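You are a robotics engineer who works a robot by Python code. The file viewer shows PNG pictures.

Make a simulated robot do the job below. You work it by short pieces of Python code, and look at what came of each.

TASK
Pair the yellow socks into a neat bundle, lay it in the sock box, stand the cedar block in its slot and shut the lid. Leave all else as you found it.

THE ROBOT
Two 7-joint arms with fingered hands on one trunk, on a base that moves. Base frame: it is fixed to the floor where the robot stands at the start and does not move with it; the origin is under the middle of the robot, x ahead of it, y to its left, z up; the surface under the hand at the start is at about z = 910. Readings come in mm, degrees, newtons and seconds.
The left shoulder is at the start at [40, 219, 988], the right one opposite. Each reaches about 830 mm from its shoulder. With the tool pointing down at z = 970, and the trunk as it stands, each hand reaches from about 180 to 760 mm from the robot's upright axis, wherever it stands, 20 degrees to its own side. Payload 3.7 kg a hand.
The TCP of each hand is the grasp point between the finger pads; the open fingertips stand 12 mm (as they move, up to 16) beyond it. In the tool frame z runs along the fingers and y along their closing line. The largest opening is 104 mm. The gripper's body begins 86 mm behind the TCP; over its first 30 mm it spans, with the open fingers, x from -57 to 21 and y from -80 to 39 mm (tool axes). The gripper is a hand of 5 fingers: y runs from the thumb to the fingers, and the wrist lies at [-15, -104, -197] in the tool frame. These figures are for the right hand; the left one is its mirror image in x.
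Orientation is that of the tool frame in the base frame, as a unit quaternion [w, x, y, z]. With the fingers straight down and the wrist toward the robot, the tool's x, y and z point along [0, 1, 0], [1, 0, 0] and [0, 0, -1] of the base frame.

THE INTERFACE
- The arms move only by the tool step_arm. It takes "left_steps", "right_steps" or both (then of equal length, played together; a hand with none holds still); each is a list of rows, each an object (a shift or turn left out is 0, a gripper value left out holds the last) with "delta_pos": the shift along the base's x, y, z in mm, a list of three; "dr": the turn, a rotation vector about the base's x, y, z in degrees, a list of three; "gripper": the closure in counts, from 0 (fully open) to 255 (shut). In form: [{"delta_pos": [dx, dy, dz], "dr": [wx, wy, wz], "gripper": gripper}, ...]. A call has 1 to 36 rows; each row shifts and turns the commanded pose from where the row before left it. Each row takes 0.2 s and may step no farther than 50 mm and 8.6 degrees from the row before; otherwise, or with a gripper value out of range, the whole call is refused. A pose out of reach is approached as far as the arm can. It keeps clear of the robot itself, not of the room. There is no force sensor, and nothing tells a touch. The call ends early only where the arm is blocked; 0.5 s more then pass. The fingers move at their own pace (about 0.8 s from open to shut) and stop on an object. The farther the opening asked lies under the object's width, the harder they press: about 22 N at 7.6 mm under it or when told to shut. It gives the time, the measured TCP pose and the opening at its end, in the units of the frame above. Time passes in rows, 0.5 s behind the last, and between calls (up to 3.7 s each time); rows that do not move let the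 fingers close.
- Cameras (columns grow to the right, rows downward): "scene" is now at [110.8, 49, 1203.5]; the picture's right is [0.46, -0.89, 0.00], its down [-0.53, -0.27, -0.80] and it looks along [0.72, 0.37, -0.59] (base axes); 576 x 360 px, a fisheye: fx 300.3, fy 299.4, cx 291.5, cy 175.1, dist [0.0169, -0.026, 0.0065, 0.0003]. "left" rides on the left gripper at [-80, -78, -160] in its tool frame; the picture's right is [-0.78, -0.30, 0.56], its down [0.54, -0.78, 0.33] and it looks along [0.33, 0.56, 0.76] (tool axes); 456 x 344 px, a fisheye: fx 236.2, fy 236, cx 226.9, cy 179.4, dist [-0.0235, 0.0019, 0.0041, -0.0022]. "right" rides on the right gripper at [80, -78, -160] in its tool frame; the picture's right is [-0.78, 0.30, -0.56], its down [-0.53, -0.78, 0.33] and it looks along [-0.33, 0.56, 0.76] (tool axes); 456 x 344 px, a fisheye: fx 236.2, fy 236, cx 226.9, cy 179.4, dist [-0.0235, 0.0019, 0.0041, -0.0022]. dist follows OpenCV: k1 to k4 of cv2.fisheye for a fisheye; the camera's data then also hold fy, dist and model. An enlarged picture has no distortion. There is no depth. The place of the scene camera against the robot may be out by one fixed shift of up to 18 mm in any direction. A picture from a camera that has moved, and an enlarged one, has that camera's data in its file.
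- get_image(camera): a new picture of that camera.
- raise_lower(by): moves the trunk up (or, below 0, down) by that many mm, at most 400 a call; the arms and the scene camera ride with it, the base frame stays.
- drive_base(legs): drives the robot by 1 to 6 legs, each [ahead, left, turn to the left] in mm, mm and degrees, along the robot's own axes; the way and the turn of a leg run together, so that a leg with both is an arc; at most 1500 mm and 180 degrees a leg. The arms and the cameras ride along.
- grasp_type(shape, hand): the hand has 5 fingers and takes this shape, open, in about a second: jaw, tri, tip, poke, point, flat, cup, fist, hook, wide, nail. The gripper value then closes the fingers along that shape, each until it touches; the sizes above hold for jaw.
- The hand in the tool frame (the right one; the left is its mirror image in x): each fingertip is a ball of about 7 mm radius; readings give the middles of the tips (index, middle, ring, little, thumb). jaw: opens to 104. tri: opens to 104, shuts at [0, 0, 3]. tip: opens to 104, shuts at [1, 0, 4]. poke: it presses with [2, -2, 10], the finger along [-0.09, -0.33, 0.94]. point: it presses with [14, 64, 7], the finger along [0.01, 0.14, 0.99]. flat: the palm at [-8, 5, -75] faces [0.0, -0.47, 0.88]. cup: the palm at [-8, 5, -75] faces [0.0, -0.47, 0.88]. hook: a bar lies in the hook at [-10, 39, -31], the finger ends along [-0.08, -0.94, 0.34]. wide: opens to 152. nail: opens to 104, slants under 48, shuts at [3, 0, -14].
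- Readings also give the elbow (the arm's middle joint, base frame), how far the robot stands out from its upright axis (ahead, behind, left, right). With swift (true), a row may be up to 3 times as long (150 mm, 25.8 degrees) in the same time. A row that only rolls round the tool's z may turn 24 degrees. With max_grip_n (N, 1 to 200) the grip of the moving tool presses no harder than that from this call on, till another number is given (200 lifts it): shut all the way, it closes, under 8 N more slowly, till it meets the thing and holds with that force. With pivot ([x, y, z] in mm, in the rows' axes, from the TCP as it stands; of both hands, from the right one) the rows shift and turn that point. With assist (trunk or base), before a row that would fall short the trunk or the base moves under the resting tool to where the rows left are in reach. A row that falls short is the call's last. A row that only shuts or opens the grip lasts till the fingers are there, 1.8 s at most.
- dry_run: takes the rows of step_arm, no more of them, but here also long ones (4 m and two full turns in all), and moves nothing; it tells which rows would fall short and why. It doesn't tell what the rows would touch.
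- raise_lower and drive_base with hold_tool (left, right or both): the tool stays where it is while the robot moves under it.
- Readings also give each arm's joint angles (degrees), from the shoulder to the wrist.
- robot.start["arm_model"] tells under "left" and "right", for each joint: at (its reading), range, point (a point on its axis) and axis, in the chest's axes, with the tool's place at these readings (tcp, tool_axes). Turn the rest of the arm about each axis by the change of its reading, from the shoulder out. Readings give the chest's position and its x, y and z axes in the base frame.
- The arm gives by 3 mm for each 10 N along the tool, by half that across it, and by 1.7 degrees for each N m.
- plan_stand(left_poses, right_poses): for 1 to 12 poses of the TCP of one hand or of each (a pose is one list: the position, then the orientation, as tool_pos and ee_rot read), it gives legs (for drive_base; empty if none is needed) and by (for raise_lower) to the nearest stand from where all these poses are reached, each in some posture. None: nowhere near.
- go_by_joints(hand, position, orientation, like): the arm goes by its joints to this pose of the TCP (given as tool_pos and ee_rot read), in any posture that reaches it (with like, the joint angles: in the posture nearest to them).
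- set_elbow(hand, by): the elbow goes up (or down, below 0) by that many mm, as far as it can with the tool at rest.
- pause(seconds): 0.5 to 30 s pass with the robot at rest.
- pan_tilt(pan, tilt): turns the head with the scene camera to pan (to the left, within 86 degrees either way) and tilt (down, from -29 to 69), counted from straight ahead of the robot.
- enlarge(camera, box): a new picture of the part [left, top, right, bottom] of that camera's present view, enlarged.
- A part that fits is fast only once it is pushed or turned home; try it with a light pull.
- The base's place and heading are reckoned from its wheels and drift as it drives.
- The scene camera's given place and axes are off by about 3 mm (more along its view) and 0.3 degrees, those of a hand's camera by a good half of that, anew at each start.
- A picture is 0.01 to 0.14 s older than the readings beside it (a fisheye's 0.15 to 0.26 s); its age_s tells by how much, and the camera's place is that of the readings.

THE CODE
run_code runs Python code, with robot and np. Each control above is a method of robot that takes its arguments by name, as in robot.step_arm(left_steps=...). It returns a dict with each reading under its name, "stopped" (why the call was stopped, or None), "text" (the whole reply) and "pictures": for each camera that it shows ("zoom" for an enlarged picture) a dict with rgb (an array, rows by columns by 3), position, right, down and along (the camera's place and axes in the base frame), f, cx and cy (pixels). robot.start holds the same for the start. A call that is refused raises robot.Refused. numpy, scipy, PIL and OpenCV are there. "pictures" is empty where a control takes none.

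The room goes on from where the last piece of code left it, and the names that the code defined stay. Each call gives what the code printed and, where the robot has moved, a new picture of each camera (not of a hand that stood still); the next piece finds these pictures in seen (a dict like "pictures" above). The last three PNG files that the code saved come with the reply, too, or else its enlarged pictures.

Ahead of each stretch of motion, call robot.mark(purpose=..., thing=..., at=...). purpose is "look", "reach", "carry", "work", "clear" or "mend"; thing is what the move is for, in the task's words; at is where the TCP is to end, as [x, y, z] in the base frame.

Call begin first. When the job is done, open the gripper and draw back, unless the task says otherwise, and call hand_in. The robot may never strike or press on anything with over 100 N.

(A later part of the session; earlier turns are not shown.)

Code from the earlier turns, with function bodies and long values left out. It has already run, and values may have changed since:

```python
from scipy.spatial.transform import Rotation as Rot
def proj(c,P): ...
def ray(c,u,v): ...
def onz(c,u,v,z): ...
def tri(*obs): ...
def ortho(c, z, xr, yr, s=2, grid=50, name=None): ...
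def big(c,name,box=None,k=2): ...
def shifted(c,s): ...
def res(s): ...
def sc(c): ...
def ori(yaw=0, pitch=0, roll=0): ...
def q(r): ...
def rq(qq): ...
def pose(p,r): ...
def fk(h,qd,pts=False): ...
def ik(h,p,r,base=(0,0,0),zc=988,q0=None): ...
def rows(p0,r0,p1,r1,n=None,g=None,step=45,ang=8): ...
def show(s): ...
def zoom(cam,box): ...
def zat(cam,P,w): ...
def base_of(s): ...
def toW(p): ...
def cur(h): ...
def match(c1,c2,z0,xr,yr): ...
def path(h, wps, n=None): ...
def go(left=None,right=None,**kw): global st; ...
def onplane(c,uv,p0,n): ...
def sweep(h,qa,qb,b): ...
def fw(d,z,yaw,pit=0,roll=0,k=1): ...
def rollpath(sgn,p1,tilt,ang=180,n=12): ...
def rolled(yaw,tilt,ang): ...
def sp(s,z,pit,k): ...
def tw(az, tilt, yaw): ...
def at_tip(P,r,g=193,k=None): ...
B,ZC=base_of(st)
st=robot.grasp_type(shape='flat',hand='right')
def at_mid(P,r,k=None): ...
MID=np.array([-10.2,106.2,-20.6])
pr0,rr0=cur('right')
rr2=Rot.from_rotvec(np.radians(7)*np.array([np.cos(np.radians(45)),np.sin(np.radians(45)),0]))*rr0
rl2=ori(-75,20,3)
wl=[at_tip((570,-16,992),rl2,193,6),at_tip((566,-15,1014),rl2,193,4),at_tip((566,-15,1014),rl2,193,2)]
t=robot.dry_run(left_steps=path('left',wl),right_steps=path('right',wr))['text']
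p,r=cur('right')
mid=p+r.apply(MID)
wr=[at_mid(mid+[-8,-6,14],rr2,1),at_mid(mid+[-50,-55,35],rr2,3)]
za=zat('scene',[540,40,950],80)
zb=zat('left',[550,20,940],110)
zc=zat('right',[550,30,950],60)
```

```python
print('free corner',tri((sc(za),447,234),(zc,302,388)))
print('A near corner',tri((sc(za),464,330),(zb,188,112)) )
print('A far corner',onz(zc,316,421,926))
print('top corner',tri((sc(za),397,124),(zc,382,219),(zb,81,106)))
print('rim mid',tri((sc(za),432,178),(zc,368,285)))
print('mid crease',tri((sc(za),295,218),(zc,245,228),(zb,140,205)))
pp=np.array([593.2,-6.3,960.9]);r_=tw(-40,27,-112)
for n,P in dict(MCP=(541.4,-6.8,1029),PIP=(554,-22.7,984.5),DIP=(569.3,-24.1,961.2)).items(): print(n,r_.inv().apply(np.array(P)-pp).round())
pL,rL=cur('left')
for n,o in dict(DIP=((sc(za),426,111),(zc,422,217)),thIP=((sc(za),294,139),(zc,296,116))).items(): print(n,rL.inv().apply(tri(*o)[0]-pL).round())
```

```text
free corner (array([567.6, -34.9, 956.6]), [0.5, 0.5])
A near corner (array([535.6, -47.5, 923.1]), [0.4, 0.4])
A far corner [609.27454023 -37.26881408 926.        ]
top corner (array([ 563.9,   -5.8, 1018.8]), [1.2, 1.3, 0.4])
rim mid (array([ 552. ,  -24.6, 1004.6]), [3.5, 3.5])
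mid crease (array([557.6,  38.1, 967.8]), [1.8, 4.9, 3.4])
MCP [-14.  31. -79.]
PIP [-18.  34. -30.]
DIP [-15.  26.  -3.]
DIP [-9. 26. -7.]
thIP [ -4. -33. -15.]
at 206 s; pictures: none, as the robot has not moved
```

```python
def handpts(h,p,r,w):
    s=1 if h=='right' else -1;yt=w/2+7;P=[]
    def seg(a,b,rad):
        for t in np.linspace(0,1,6):P.append((*(np.array(a)*(1-t)+np.array(b)*t),rad))
    for x,z,dz in ((6,4,0),(-11,4,0),(-28,0,0),(-43,-14,-8)):
        tip=(s*x,yt,z);dip=(s*x*1.1,yt+7,z-13);pip=(s*(x*1.2+3),34+0.6*(yt-20),-32+dz);mcp=(s*(x*1.25+4),25,-78+dz/2)
        seg(tip,dip,8);seg(dip,pip,9);seg(pip,mcp,10);seg(mcp,(s*x*0.6-8*s,-40,-125),14)
    seg((0,-yt,3),(s*4,-yt-12,-15),9);seg((s*4,-yt-12,-15),(s*5,-45-0.3*(yt-20),-50),11);seg((s*5,-45-0.3*(yt-20),-50),(s*5,-40,-95),17)
    P=np.array(P);return np.c_[np.array(p)+r.apply(P[:,:3]),P[:,3]]
def clr(a,b):
    d=np.linalg.norm(a[:,None,:3]-b[None,:,:3],axis=2)-a[:,None,3]-b[None,:,3];i,j=np.unravel_index(d.argmin(),d.shape)
    return round(d.min(),1),a[i,:3].round(),b[j,:3].round()
HL=handpts('left',pL,rL,26)
for tilt in (45,55,65):
  for z in (980,986):
    r=tw(100,tilt,10);P=(559,-6,z)
    print(tilt,z,[clr(HL,handpts('right',P,r,w))[0] for w in (0,30)],'low',(lambda H:(H[:,2]-H[:,3]).min().round())(handpts('right',P,r,30)),ik('right',P,r,B,ZC,st['right_joint angles']))
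for P,r in [((525,-10,972),tw(100,50,10)),((590,-10,955),tw(100,40,10)),((590,-10,955),tw(100,40,30)),((520,-70,1000),tw(100,50,10))]:
    print(P,ik('right',P,r,B,ZC,st['right_joint angles']),(lambda H:(H[:,2]-H[:,3]).min().round())(handpts('right',P,r,30)))
```

```text
45 980 [np.float64(-4.3), np.float64(-0.5)] low 951.0 (array([ 76.,  59., -68., 119.,  68., -51.,  84.]), 0.0)
45 986 [np.float64(-7.5), np.float64(-4.5)] low 957.0 (array([ 77.,  59., -67., 119.,  69., -51.,  84.]), 0.0)
55 980 [np.float64(0.9), np.float64(5.1)] low 945.0 (array([ 70.,  63., -65., 119.,  69., -39.,  85.]), 0.0)
55 986 [np.float64(-3.1), np.float64(1.4)] low 951.0 (array([ 71.,  63., -66., 119.,  69., -40.,  85.]), 0.0)
65 980 [np.float64(6.1), np.float64(9.6)] low 939.0 (array([ 62.,  65., -63., 119.,  70., -27.,  86.]), 0.0)
65 986 [np.float64(0.9), np.float64(5.0)] low 945.0 (array([ 63.,  65., -63., 119.,  71., -28.,  86.]), 0.0)
(525, -10, 972) (array([ 70.,  64., -65., 127.,  63., -46.,  91.]), 0.0) 940.0
(590, -10, 955) (array([ 77.,  56., -70., 112.,  68., -52.,  78.]), 0.0) 929.0
(590, -10, 955) (array([ 74.,  59., -71., 109.,  79., -37.,  49.]), 0.0) 935.0
(520, -70, 1000) (array([ 80.,  77., -71., 128.,  80., -41.,  79.]), 0.0) 968.0
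at 206 s; pictures: none, as the robot has not moved
```

```python
rp=tw(100,65,10)
for ang in (40,55,70):
    r=Rot.from_rotvec(np.radians(ang)*np.array([np.cos(np.radians(100)),np.sin(np.radians(100)),0]))*rp
    H=handpts('right',(555,-8,960),r,20);i=(H[:,2]-H[:,3]).argmin()
    print(ang,H[i].round(),ik('right',(555,-8,960),r,B,ZC,[62,65,-63,119,70,-27,86]))
robot.mark(purpose='mend',thing='pinch the cuff to free it from the left fingertip',at=[566,-62,990])
st=robot.grasp_type(shape='jaw',hand='right')
wr=[((500,-105,985),tw(100,35,28),165,5),((566,-65,990),rp,165,5)]
wl=[at_tip((565,-13,1022),ori(-75,25,3),193,10)]
t=robot.dry_run(left_steps=path('left',wl),right_steps=path('right',wr))['text'];print(t)
m=max(np.linalg.norm(o['dr']) for o in path('right',wr));print(m)
if 'every row' in t and m<8.5:
    go(left=wl,right=wr)
    za=zat('scene',[560,0,980],70);big(za,'a.png',None,2)
    zb=zat('left',[560,-20,980],80);big(zb,'b.png',None,2)
    zc=zat('right',[560,-10,990],70);big(zc,'c.png',None,2)
```

```text
40 [572. -63. 919.  10.] (array([ 69.,  56., -61., 103., 102., -57.,  87.]), 0.0)
55 [561. -65. 918.  10.] (array([ 71.,  52., -61.,  95., 110., -69.,  91.]), 0.0)
70 [551. -66. 920.  10.] (array([ 72.,  47., -61.,  86., 116., -79.,  96.]), 0.0)
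every row is in reach
left fingertips at the last pose, as now bent (base frame): [[566.0, -10.0, 1026.0], [582.0, -6.0, 1027.0], [597.0, -1.0, 1031.0], [610.0, 7.0, 1044.0], [562.0, 26.0, 1011.0]]
right fingertips at the last pose, as now bent (base frame): [[622.0, -53.0, 995.0], [624.0, -58.0, 979.0], [628.0, -69.0, 966.0], [629.0, -93.0, 959.0], [512.0, -69.0, 996.0]]
6.99350253718857
stopped None t 209.8
left [565.3, 9.9, 1022.1] yaw,-pitch,roll [-75.  -24.5   2.9] w 25.8 [99.7, 21.5, -90.0, 77.9, 137.1, -44.4, -48.5]
right [564.6, -67.2, 990.5] yaw,-pitch,roll [ 9.9 -0.3 65.2] w 36.1 [75.1, 75.2, -76.4, 116.6, 98.9, -21.0, 60.8]
at 210 s; pictures: scene, right, left, a.png, b.png, c.png
```

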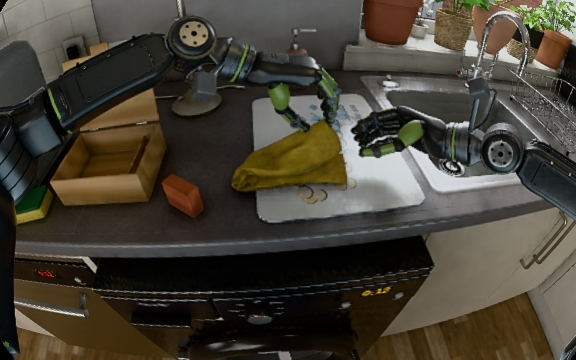

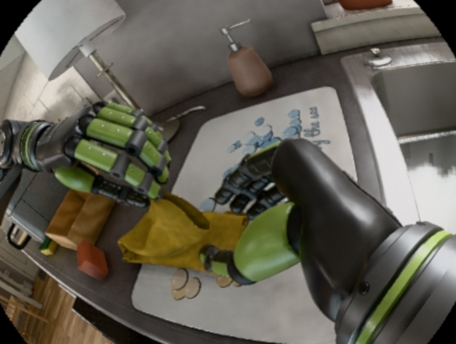

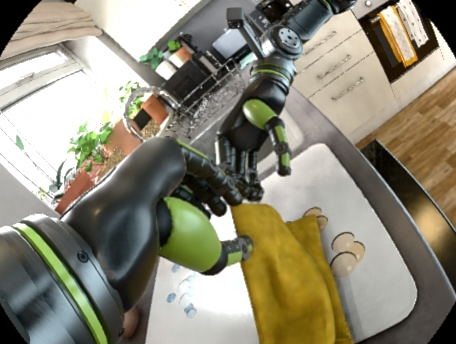

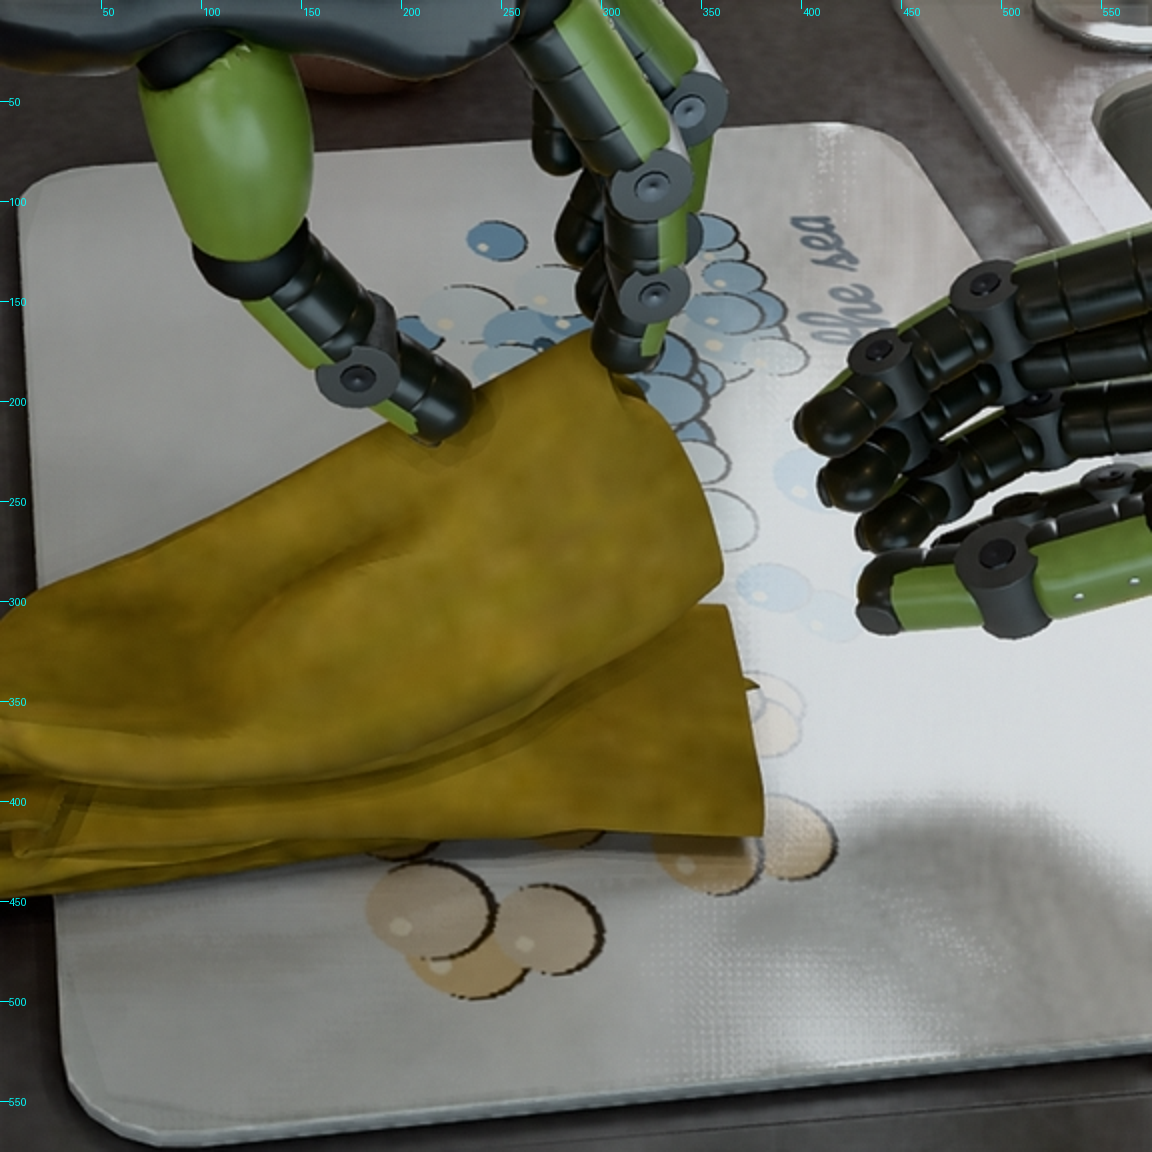

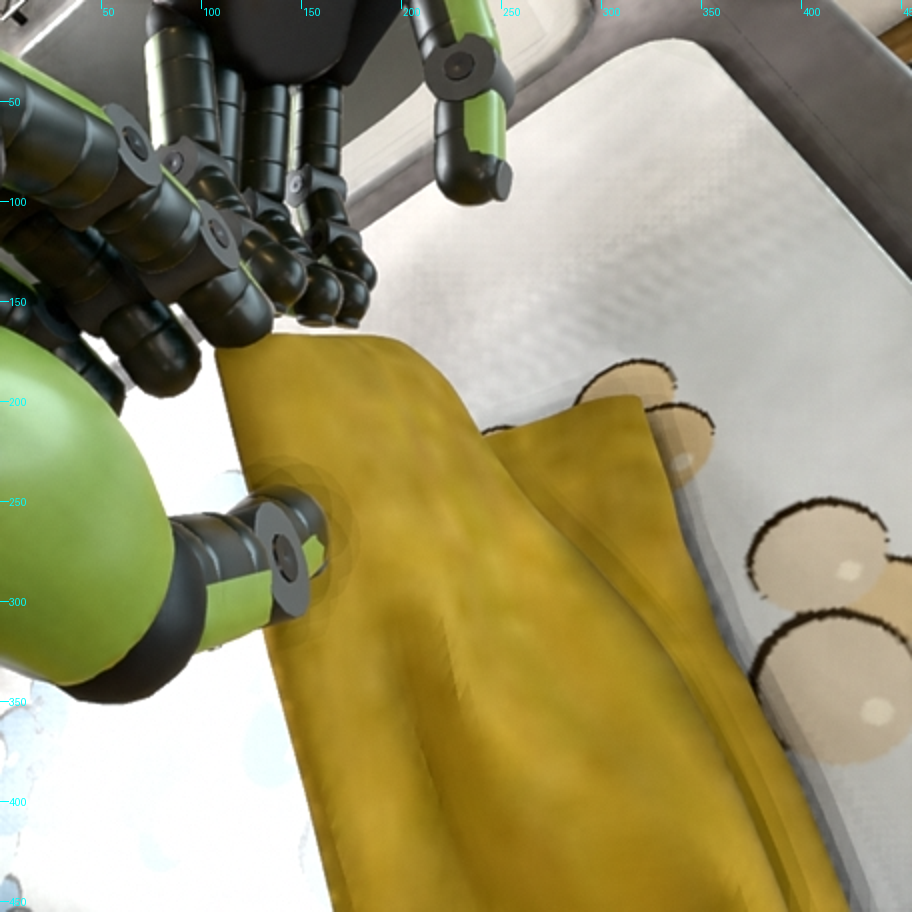

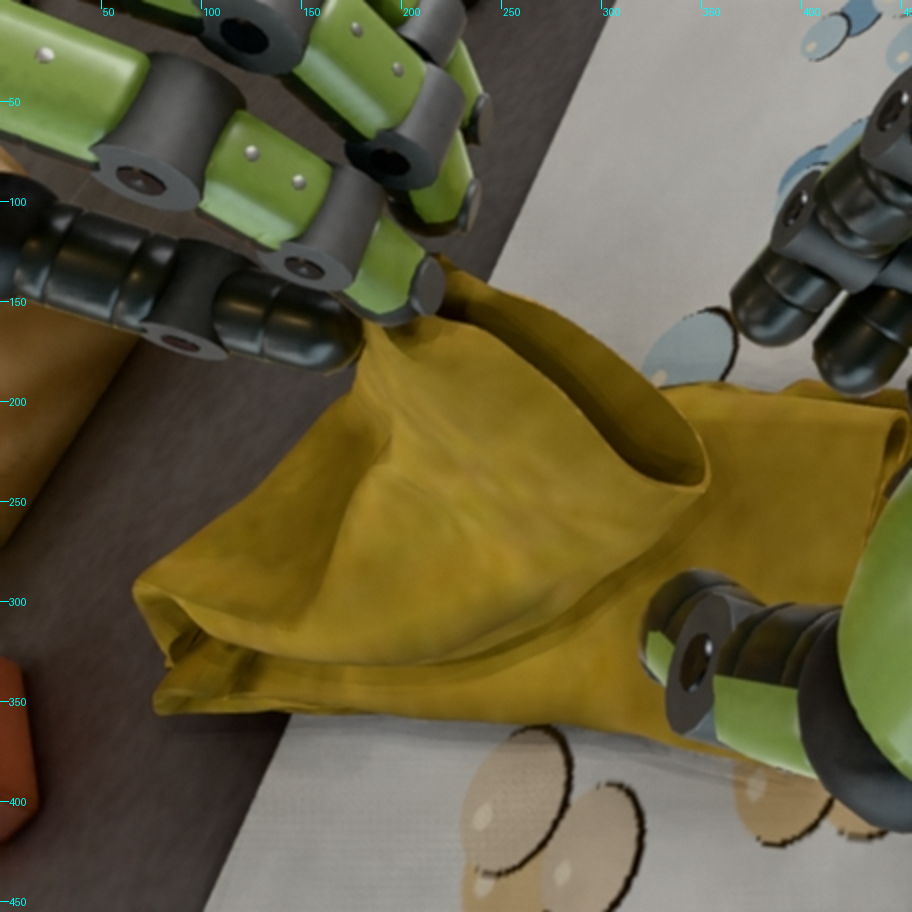

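```python
pL,rL=cur('left')
Pp=np.array([562,-11,985.])
print([clr(handpts('left',pL,rL,26),handpts('right',Pp,rp,w)) for w in (0,36)])
robot.mark(purpose='mend',thing='pinch the cuff to free it from the left fingertip',at=Pp.tolist())
go(right=[((563,-30,985),rp,165,2),(Pp,rp,165,2),(Pp,rp,255,1)])
za=zat('scene',[560,0,990],50);big(za,'a.png',None,2)
zc=zat('right',[560,-10,990],60);big(zc,'c.png',None,2)
```

```text
[(np.float64(13.8), array([ 581.,   -6., 1027.]), array([ 586.,  -24., 1003.])), (np.float64(17.0), array([ 581.,   -6., 1027.]), array([ 598.,  -18., 1000.]))]
stopped None t 212.3
right [561.8, -9.6, 985.1] yaw,-pitch,roll [ 9.9 -0.3 65.2] w 0.1 [77.4, 66.6, -79.4, 117.6, 72.5, -21.4, 87.5]
at 213 s; pictures: scene, right, a.png, c.png
```

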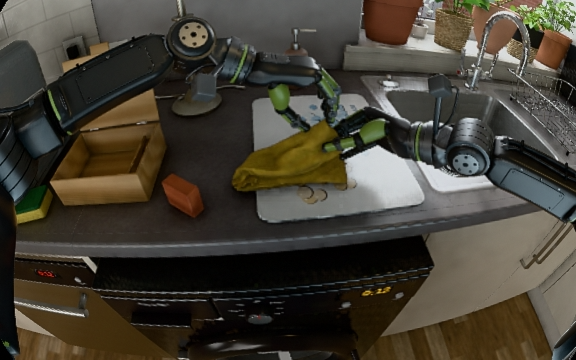

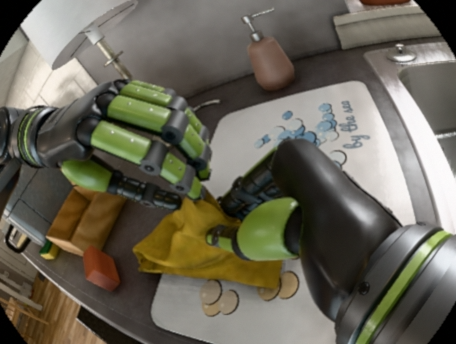

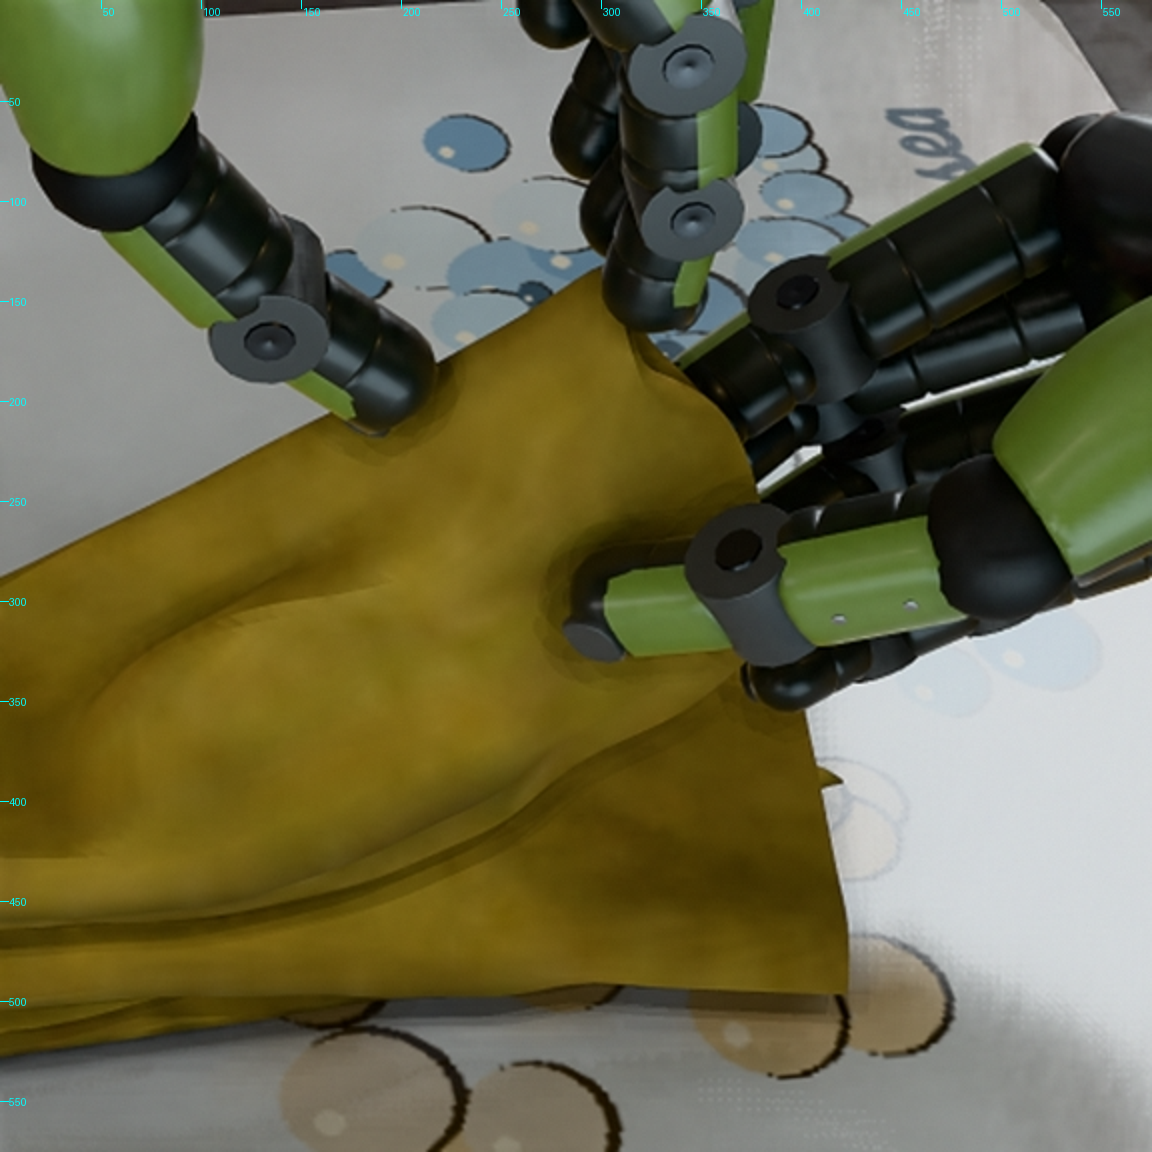

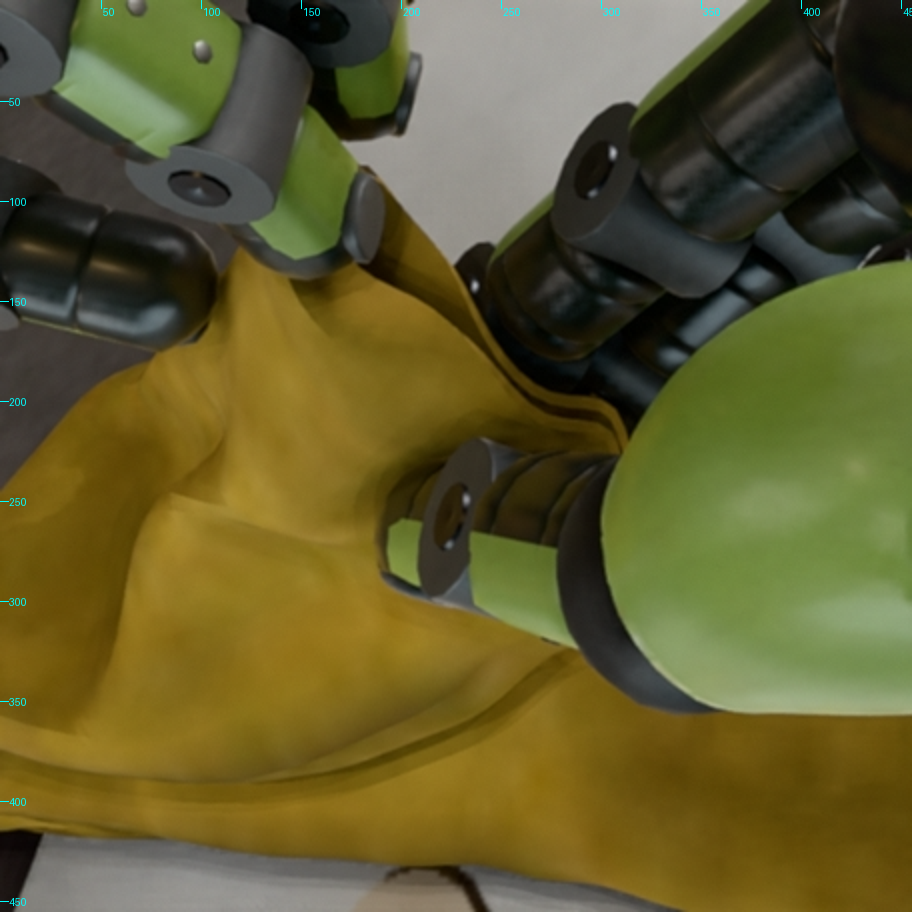

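```python
pL,rL=cur('left');T=pL+rL.apply([-6.3,19.5,4])
def at_tipw(P,r,g,w,k): return (np.array(P,float)-r.apply([-6.3,w/2+6.5,4]),r,g,k)
wl=[at_tipw(T+[1,2,6],rL,130,51,2),at_tipw(T+[6,2,26],rL,130,51,4),at_tipw(T+[6,2,26],rL,130,51,2)]
robot.mark(purpose='mend',thing='free the cuff from the left fingertip',at=wl[-1][0].round().tolist())
go(left=wl)
za=zat('scene',[560,10,990],65);big(za,'a.png',None,2)
zc=zat('right',[560,-10,1000],60);big(zc,'c.png',None,2)
```

```text
stopped None t 214.6
left [569.5, 22.3, 1039.2] yaw,-pitch,roll [-75.4 -24.3   3.3] w 50.2 [100.5, 22.0, -88.0, 76.0, 137.1, -47.9, -48.7]
at 215 s; pictures: scene, right, left, a.png, c.png
```

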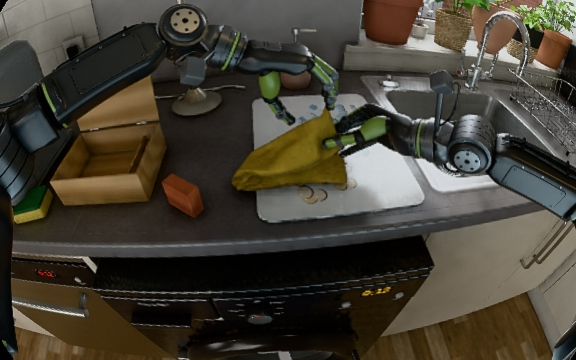

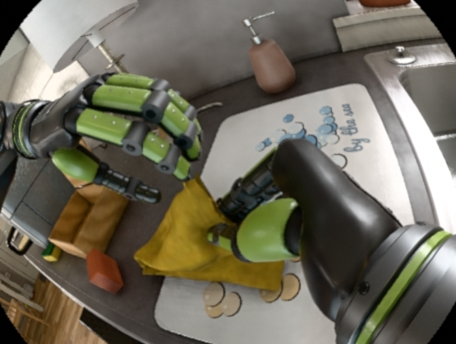

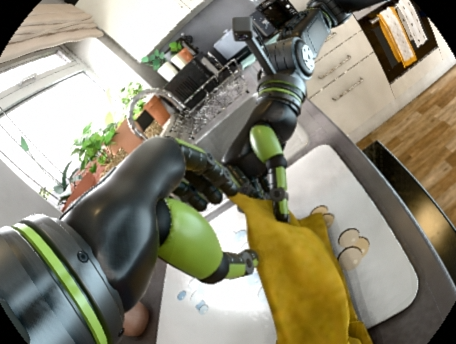

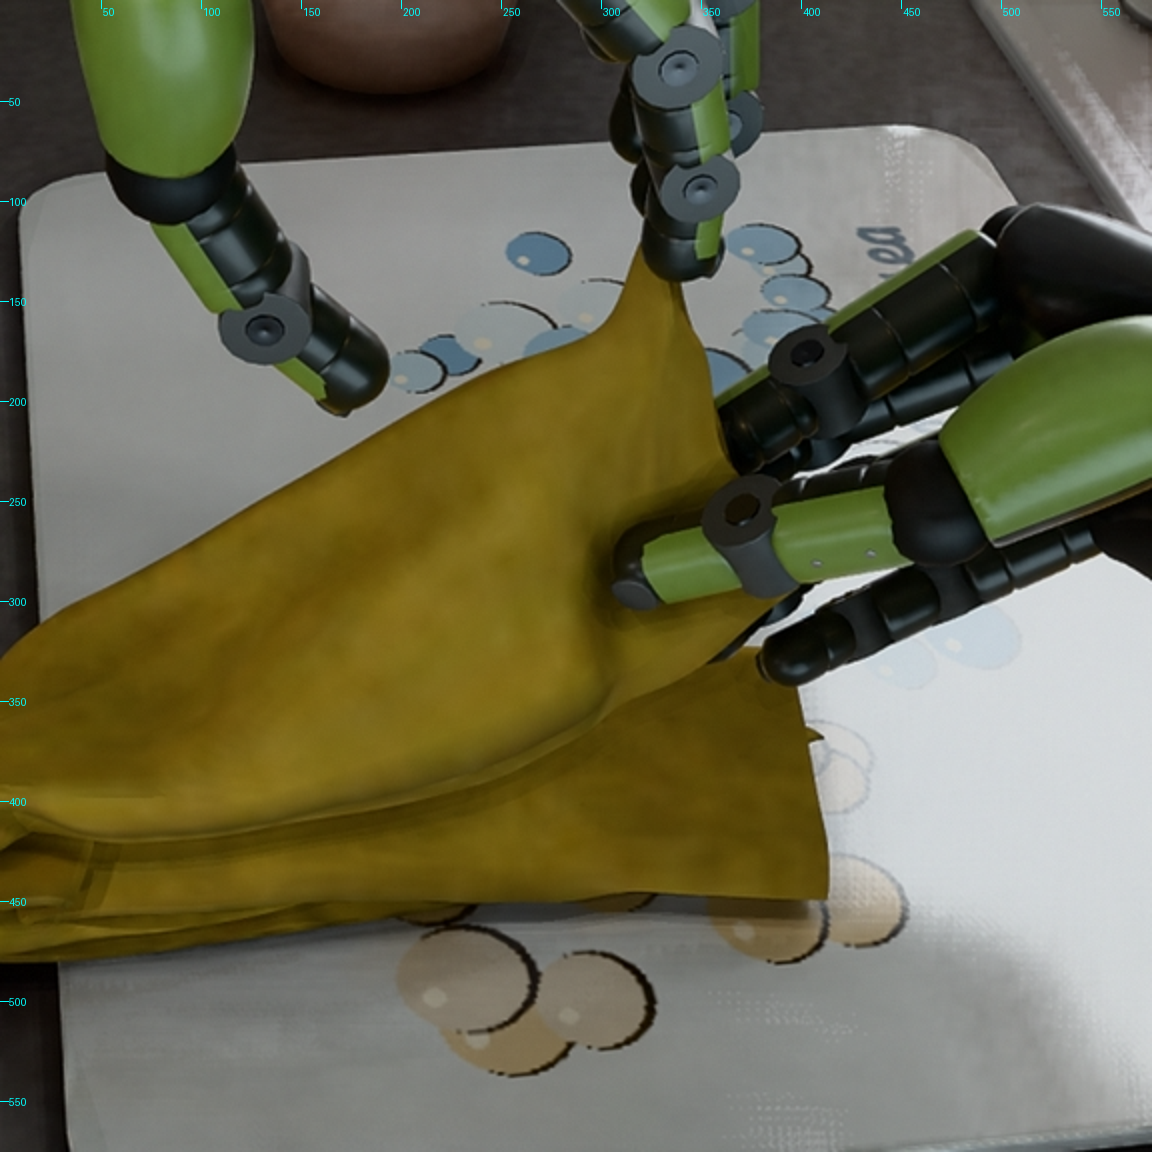

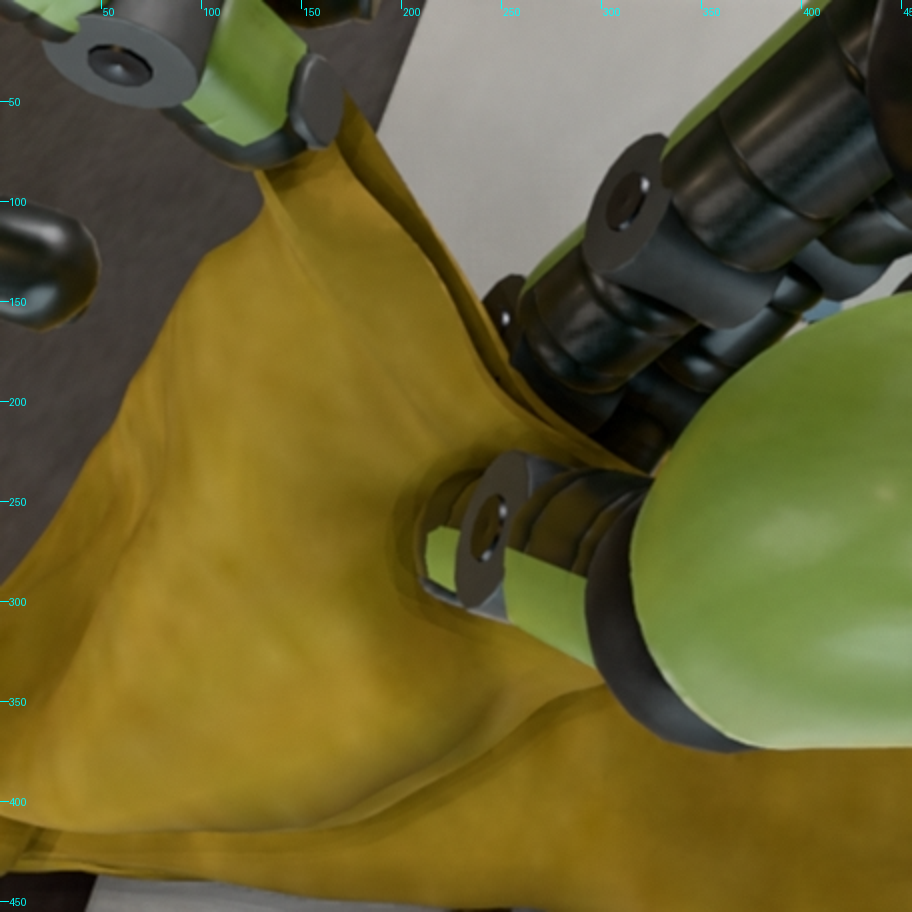

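```python
print(wl[-1][0],st['left_tool_pos'],st['right_tool_pos'],st['right_ee_rot'],st['left_fingertips'],st['right_fingertips'],st['right_grip_width'])
p,r=cur('left');T=p+r.apply(st['left_fingertips'][0]);print(T)
za=zat('scene',T,22);big(za,'a.png',None,1.5)
zb=zat('left',T,30);big(zb,'b.png',None,2)
zc=zat('right',T,25);big(zc,'c.png',None,2)
```

```text
[ 570.49919615   23.75146636 1042.41788664] [569.5, 22.3, 1039.2] [563.7, -11.3, 989.6] [-0.413, 0.541, 0.644, 0.349] [[-5.8, 30.9, 3.9], [10.6, 33.6, 2.8], [26.6, 33.0, 0.6], [42.5, 35.6, -12.4], [0.0, -33.4, 3.3]] [[6.6, 4.1, 3.5], [-10.4, 3.0, 4.3], [-26.5, 0.0, 1.5], [-42.4, 2.2, -12.4], [-0.3, -8.6, 3.7]] 0.1
[ 571.63562265   -8.04464393 1048.04882482]
at 215 s; pictures: a.png, b.png, c.png
```

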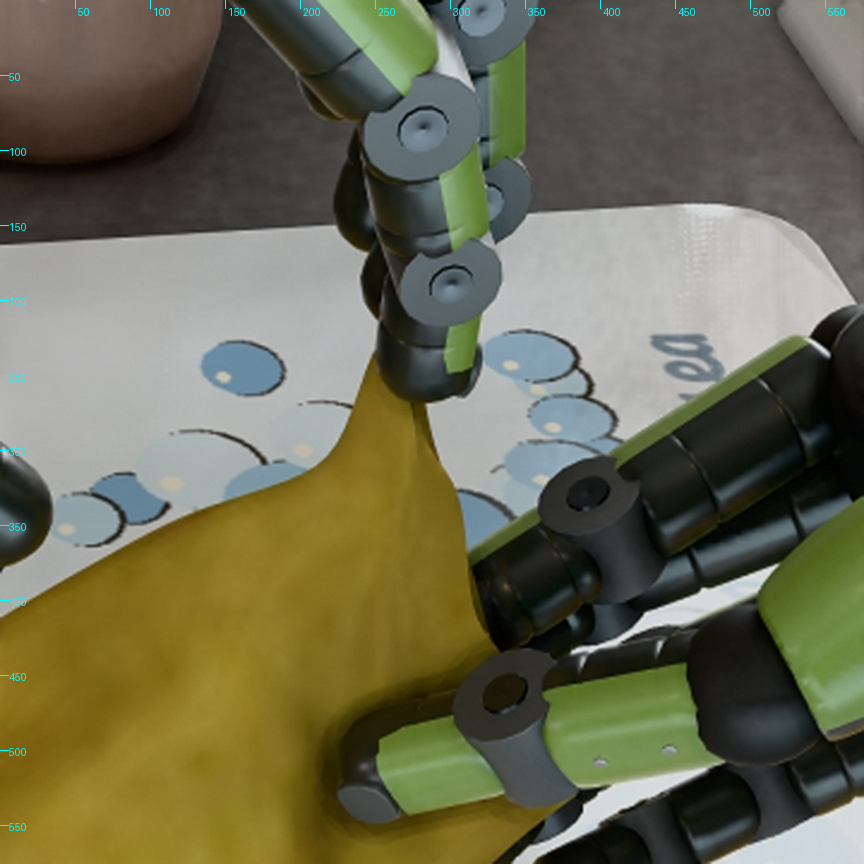

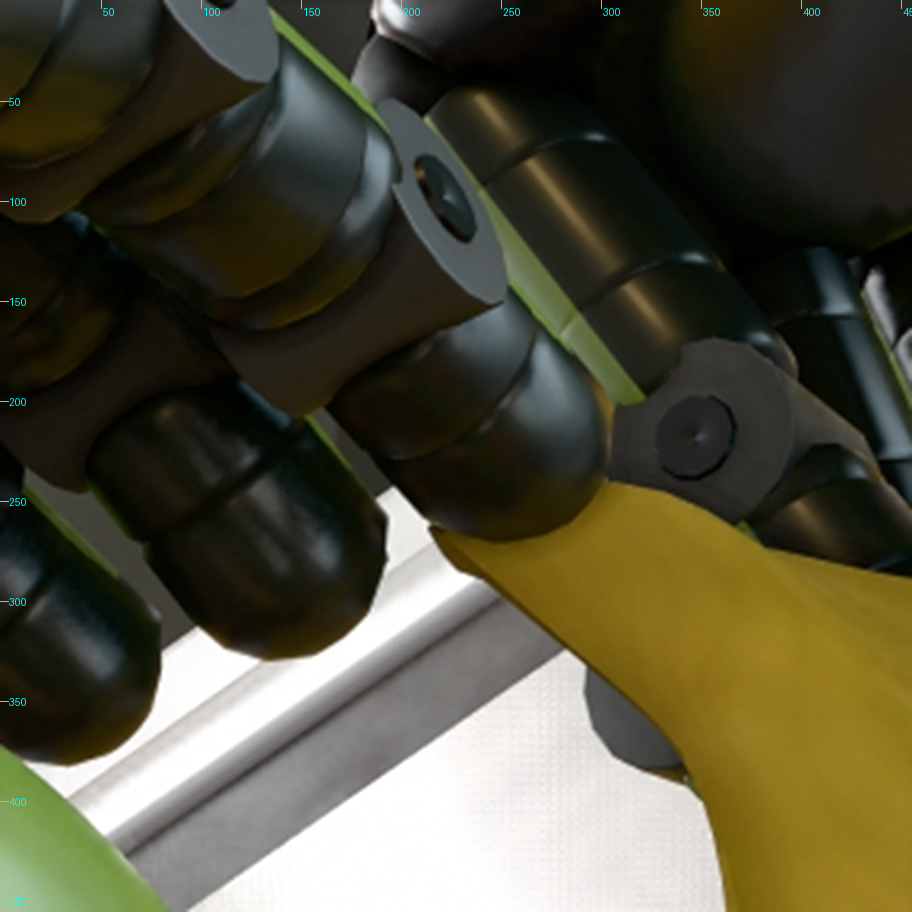

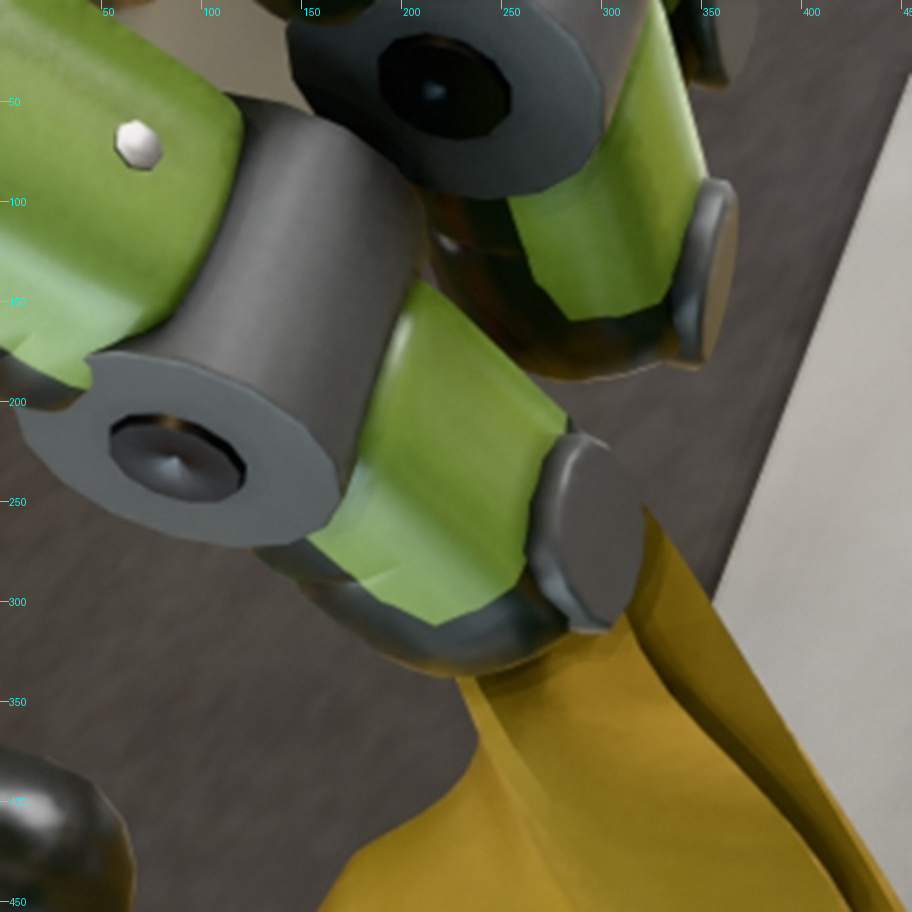

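```python
robot.mark(purpose='mend',thing='part the left index and middle fingers to free the cuff',at=st['left_tool_pos'])
st=robot.grasp_type(shape='poke',hand='left');print(st['left_fingertips'],st['left_tool_pos'],st['right_tool_pos'])
za=zat('scene',[560,10,990],65);big(za,'a.png',None,2)
zc=zat('right',[560,0,1000],60);big(zc,'c.png',None,2)
```

```text
[[0.5, 12.6, 6.5], [9.3, -4.5, -45.1], [26.1, -7.2, -50.2], [38.6, -8.5, -54.9], [-37.9, 40.0, -30.8]] [568.9, 23.6, 1042.9] [562.3, -9.9, 985.3]
at 216 s; pictures: scene, right, left, a.png, c.png
```

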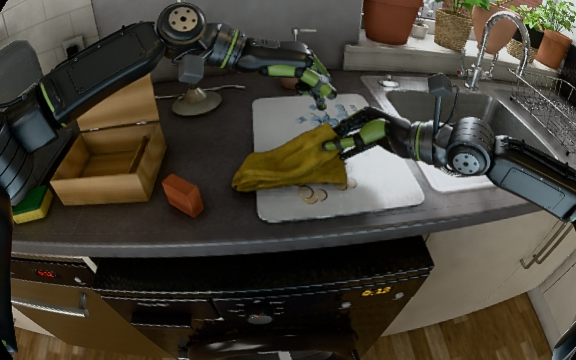

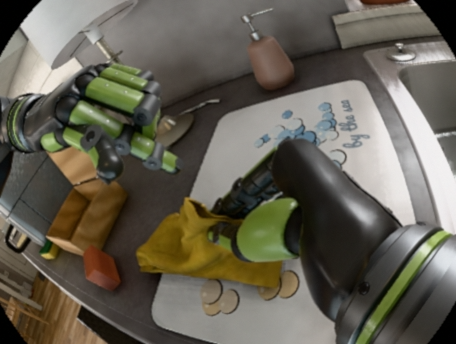

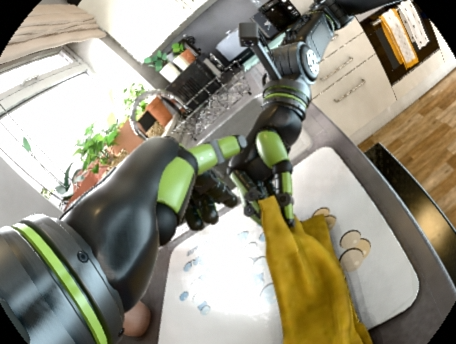

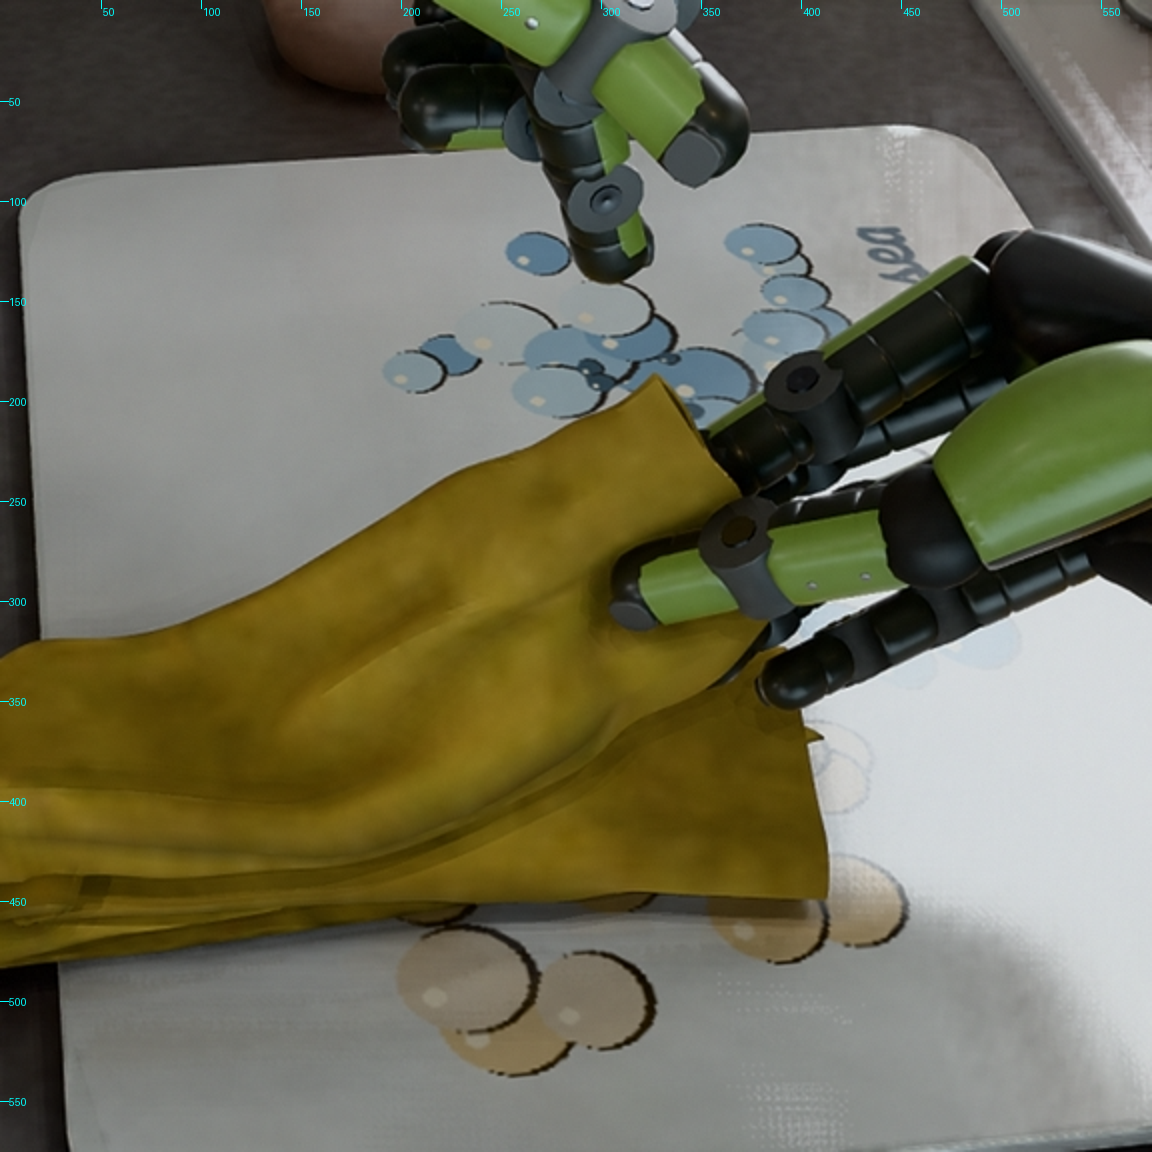

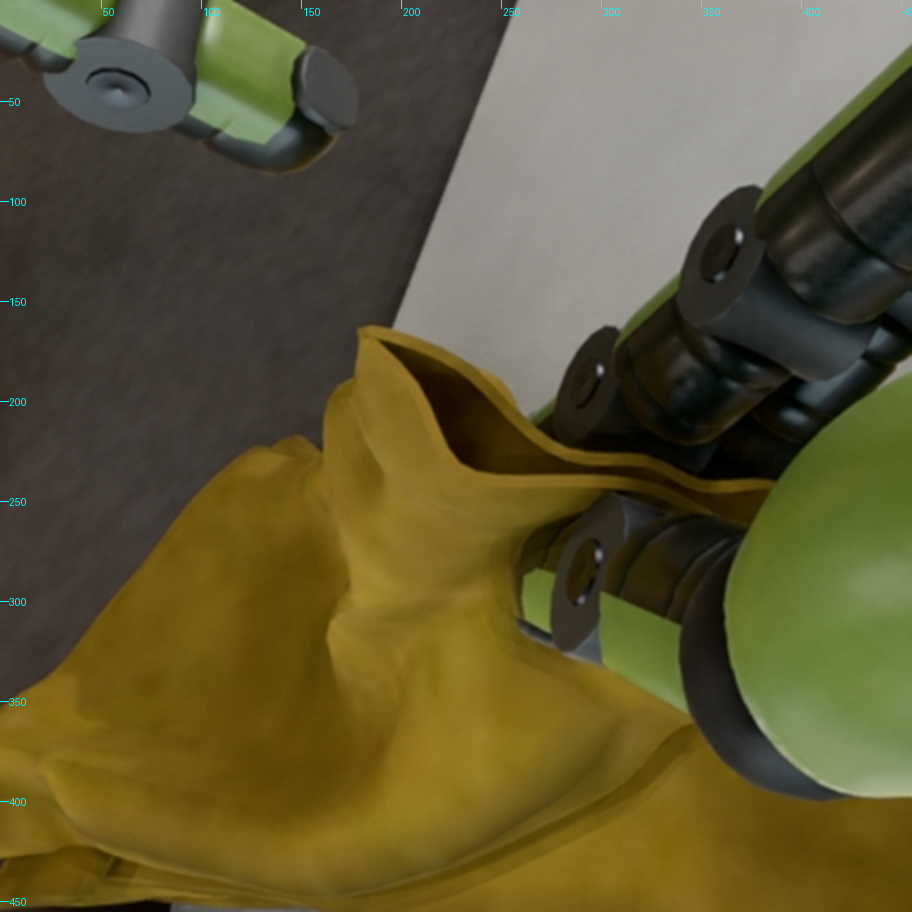

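```python
for tilt in (40,50):
  for yaw in (-30,-50,-65):
    r=tw(100,tilt,yaw);P=(567,-12,960)
    out=[]
    for w in (0,24):
        H=handpts('right',P,r,w);lo=H[:,2]-H[:,3];ov=H[:,1]>-52
        out+=[lo[ov].min().round(),lo[~ov].min().round()]
    print(tilt,yaw,out,r.apply([1,0,0]).round(2),ik('right',P,r,B,ZC,st['right_joint angles']))
print(ik('right',(540,125,932),ori(100,-3),B,ZC,[72,47,-61,86,116,-79,96]))
```

```text
40 -30 [np.float64(935.0), np.float64(939.0), np.float64(930.0), np.float64(934.0)] [0.53 0.69 0.49] (array([ 98.,  49., -87., 112.,  77., -74., 120.]), 0.0)
40 -50 [np.float64(939.0), np.float64(947.0), np.float64(932.0), np.float64(938.0)] [0.79 0.53 0.32] (array([102.,  43., -90., 104.,  87., -83., 133.]), 0.0)
40 -65 [np.float64(943.0), np.float64(951.0), np.float64(935.0), np.float64(942.0)] [0.92 0.36 0.17] (array([104.,  39., -92.,  98.,  95., -88., 142.]), 0.0)
50 -30 [np.float64(932.0), np.float64(933.0), np.float64(926.0), np.float64(926.0)] [0.55 0.6  0.59] (array([ 93.,  54., -84., 113.,  78., -65., 119.]), 0.0)
50 -50 [np.float64(937.0), np.float64(940.0), np.float64(929.0), np.float64(932.0)] [0.8  0.47 0.38] (array([ 98.,  49., -87., 106.,  89., -75., 131.]), 0.0)
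50 -65 [np.float64(941.0), np.float64(945.0), np.float64(932.0), np.float64(937.0)] [0.92 0.33 0.2 ] (array([100.,  45., -89., 100.,  98., -81., 139.]), 0.0)
(array([ 84.,  17., -69.,  76.,  95., -77., -29.]), 0.0)
at 216 s; pictures: none, as the robot has not moved
```

```python
rf=tw(93,48,-62)
pR,rR=cur('right')
from scipy.spatial.transform import Slerp
sl=Slerp([0,1],Rot.concatenate([rR,rf]))
wr=[((561,-12,981),sl(0.33),255,3),((564,-15,972),sl(0.66),255,3),((567,-17,961),rf,255,4)]
wl=[((560,60,1090),ori(-75,22,2),None,2),((520,240,1120),ori(-75,15,0),None,8)]
t=robot.dry_run(left_steps=path('left',wl),right_steps=path('right',wr))['text'];print(t)
m=max(np.linalg.norm(o['dr']) for o in path('right',wr));print(m)
if 'every row' in t and m<8.5:
    robot.mark(purpose='work',thing='outer yellow sock: lay its cuff flat on the inner sock',at=[567,-17,961])
    go(left=wl,right=wr)
    za=zat('scene',[550,40,950],80);big(za,'a.png',None,2)
    zb=zat('left',[550,40,940],65);big(zb,'b.png',None,2)
    zc=zat('right',[560,20,950],90);big(zc,'c.png',None,2)
```

```text
every row is in reach
left fingertips at the last pose, as now bent (base frame): [[524.0, 226.0, 1118.0], [525.0, 257.0, 1162.0], [541.0, 265.0, 1166.0], [552.0, 271.0, 1171.0], [493.0, 200.0, 1160.0]]
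right fingertips at the last pose, as now bent (base frame): [[575.0, -15.0, 957.0], [559.0, -20.0, 953.0], [543.0, -26.0, 952.0], [530.0, -42.0, 954.0], [564.0, -11.0, 963.0]]
7.78235084670521
stopped None t 219.6
left [521.2, 239.2, 1120.2] yaw,-pitch,roll [-75.1 -15.3   0.2] w 0.2 [111.4, 37.5, -87.6, 62.6, 143.3, -83.1, -56.4]
right [567.7, -18.0, 960.1] yaw,-pitch,roll [-52.2  42.2  25. ] w 0.1 [93.0, 46.2, -78.5, 105.7, 85.8, -85.1, 142.5]
at 220 s; pictures: scene, right, left, a.png, b.png, c.png
```

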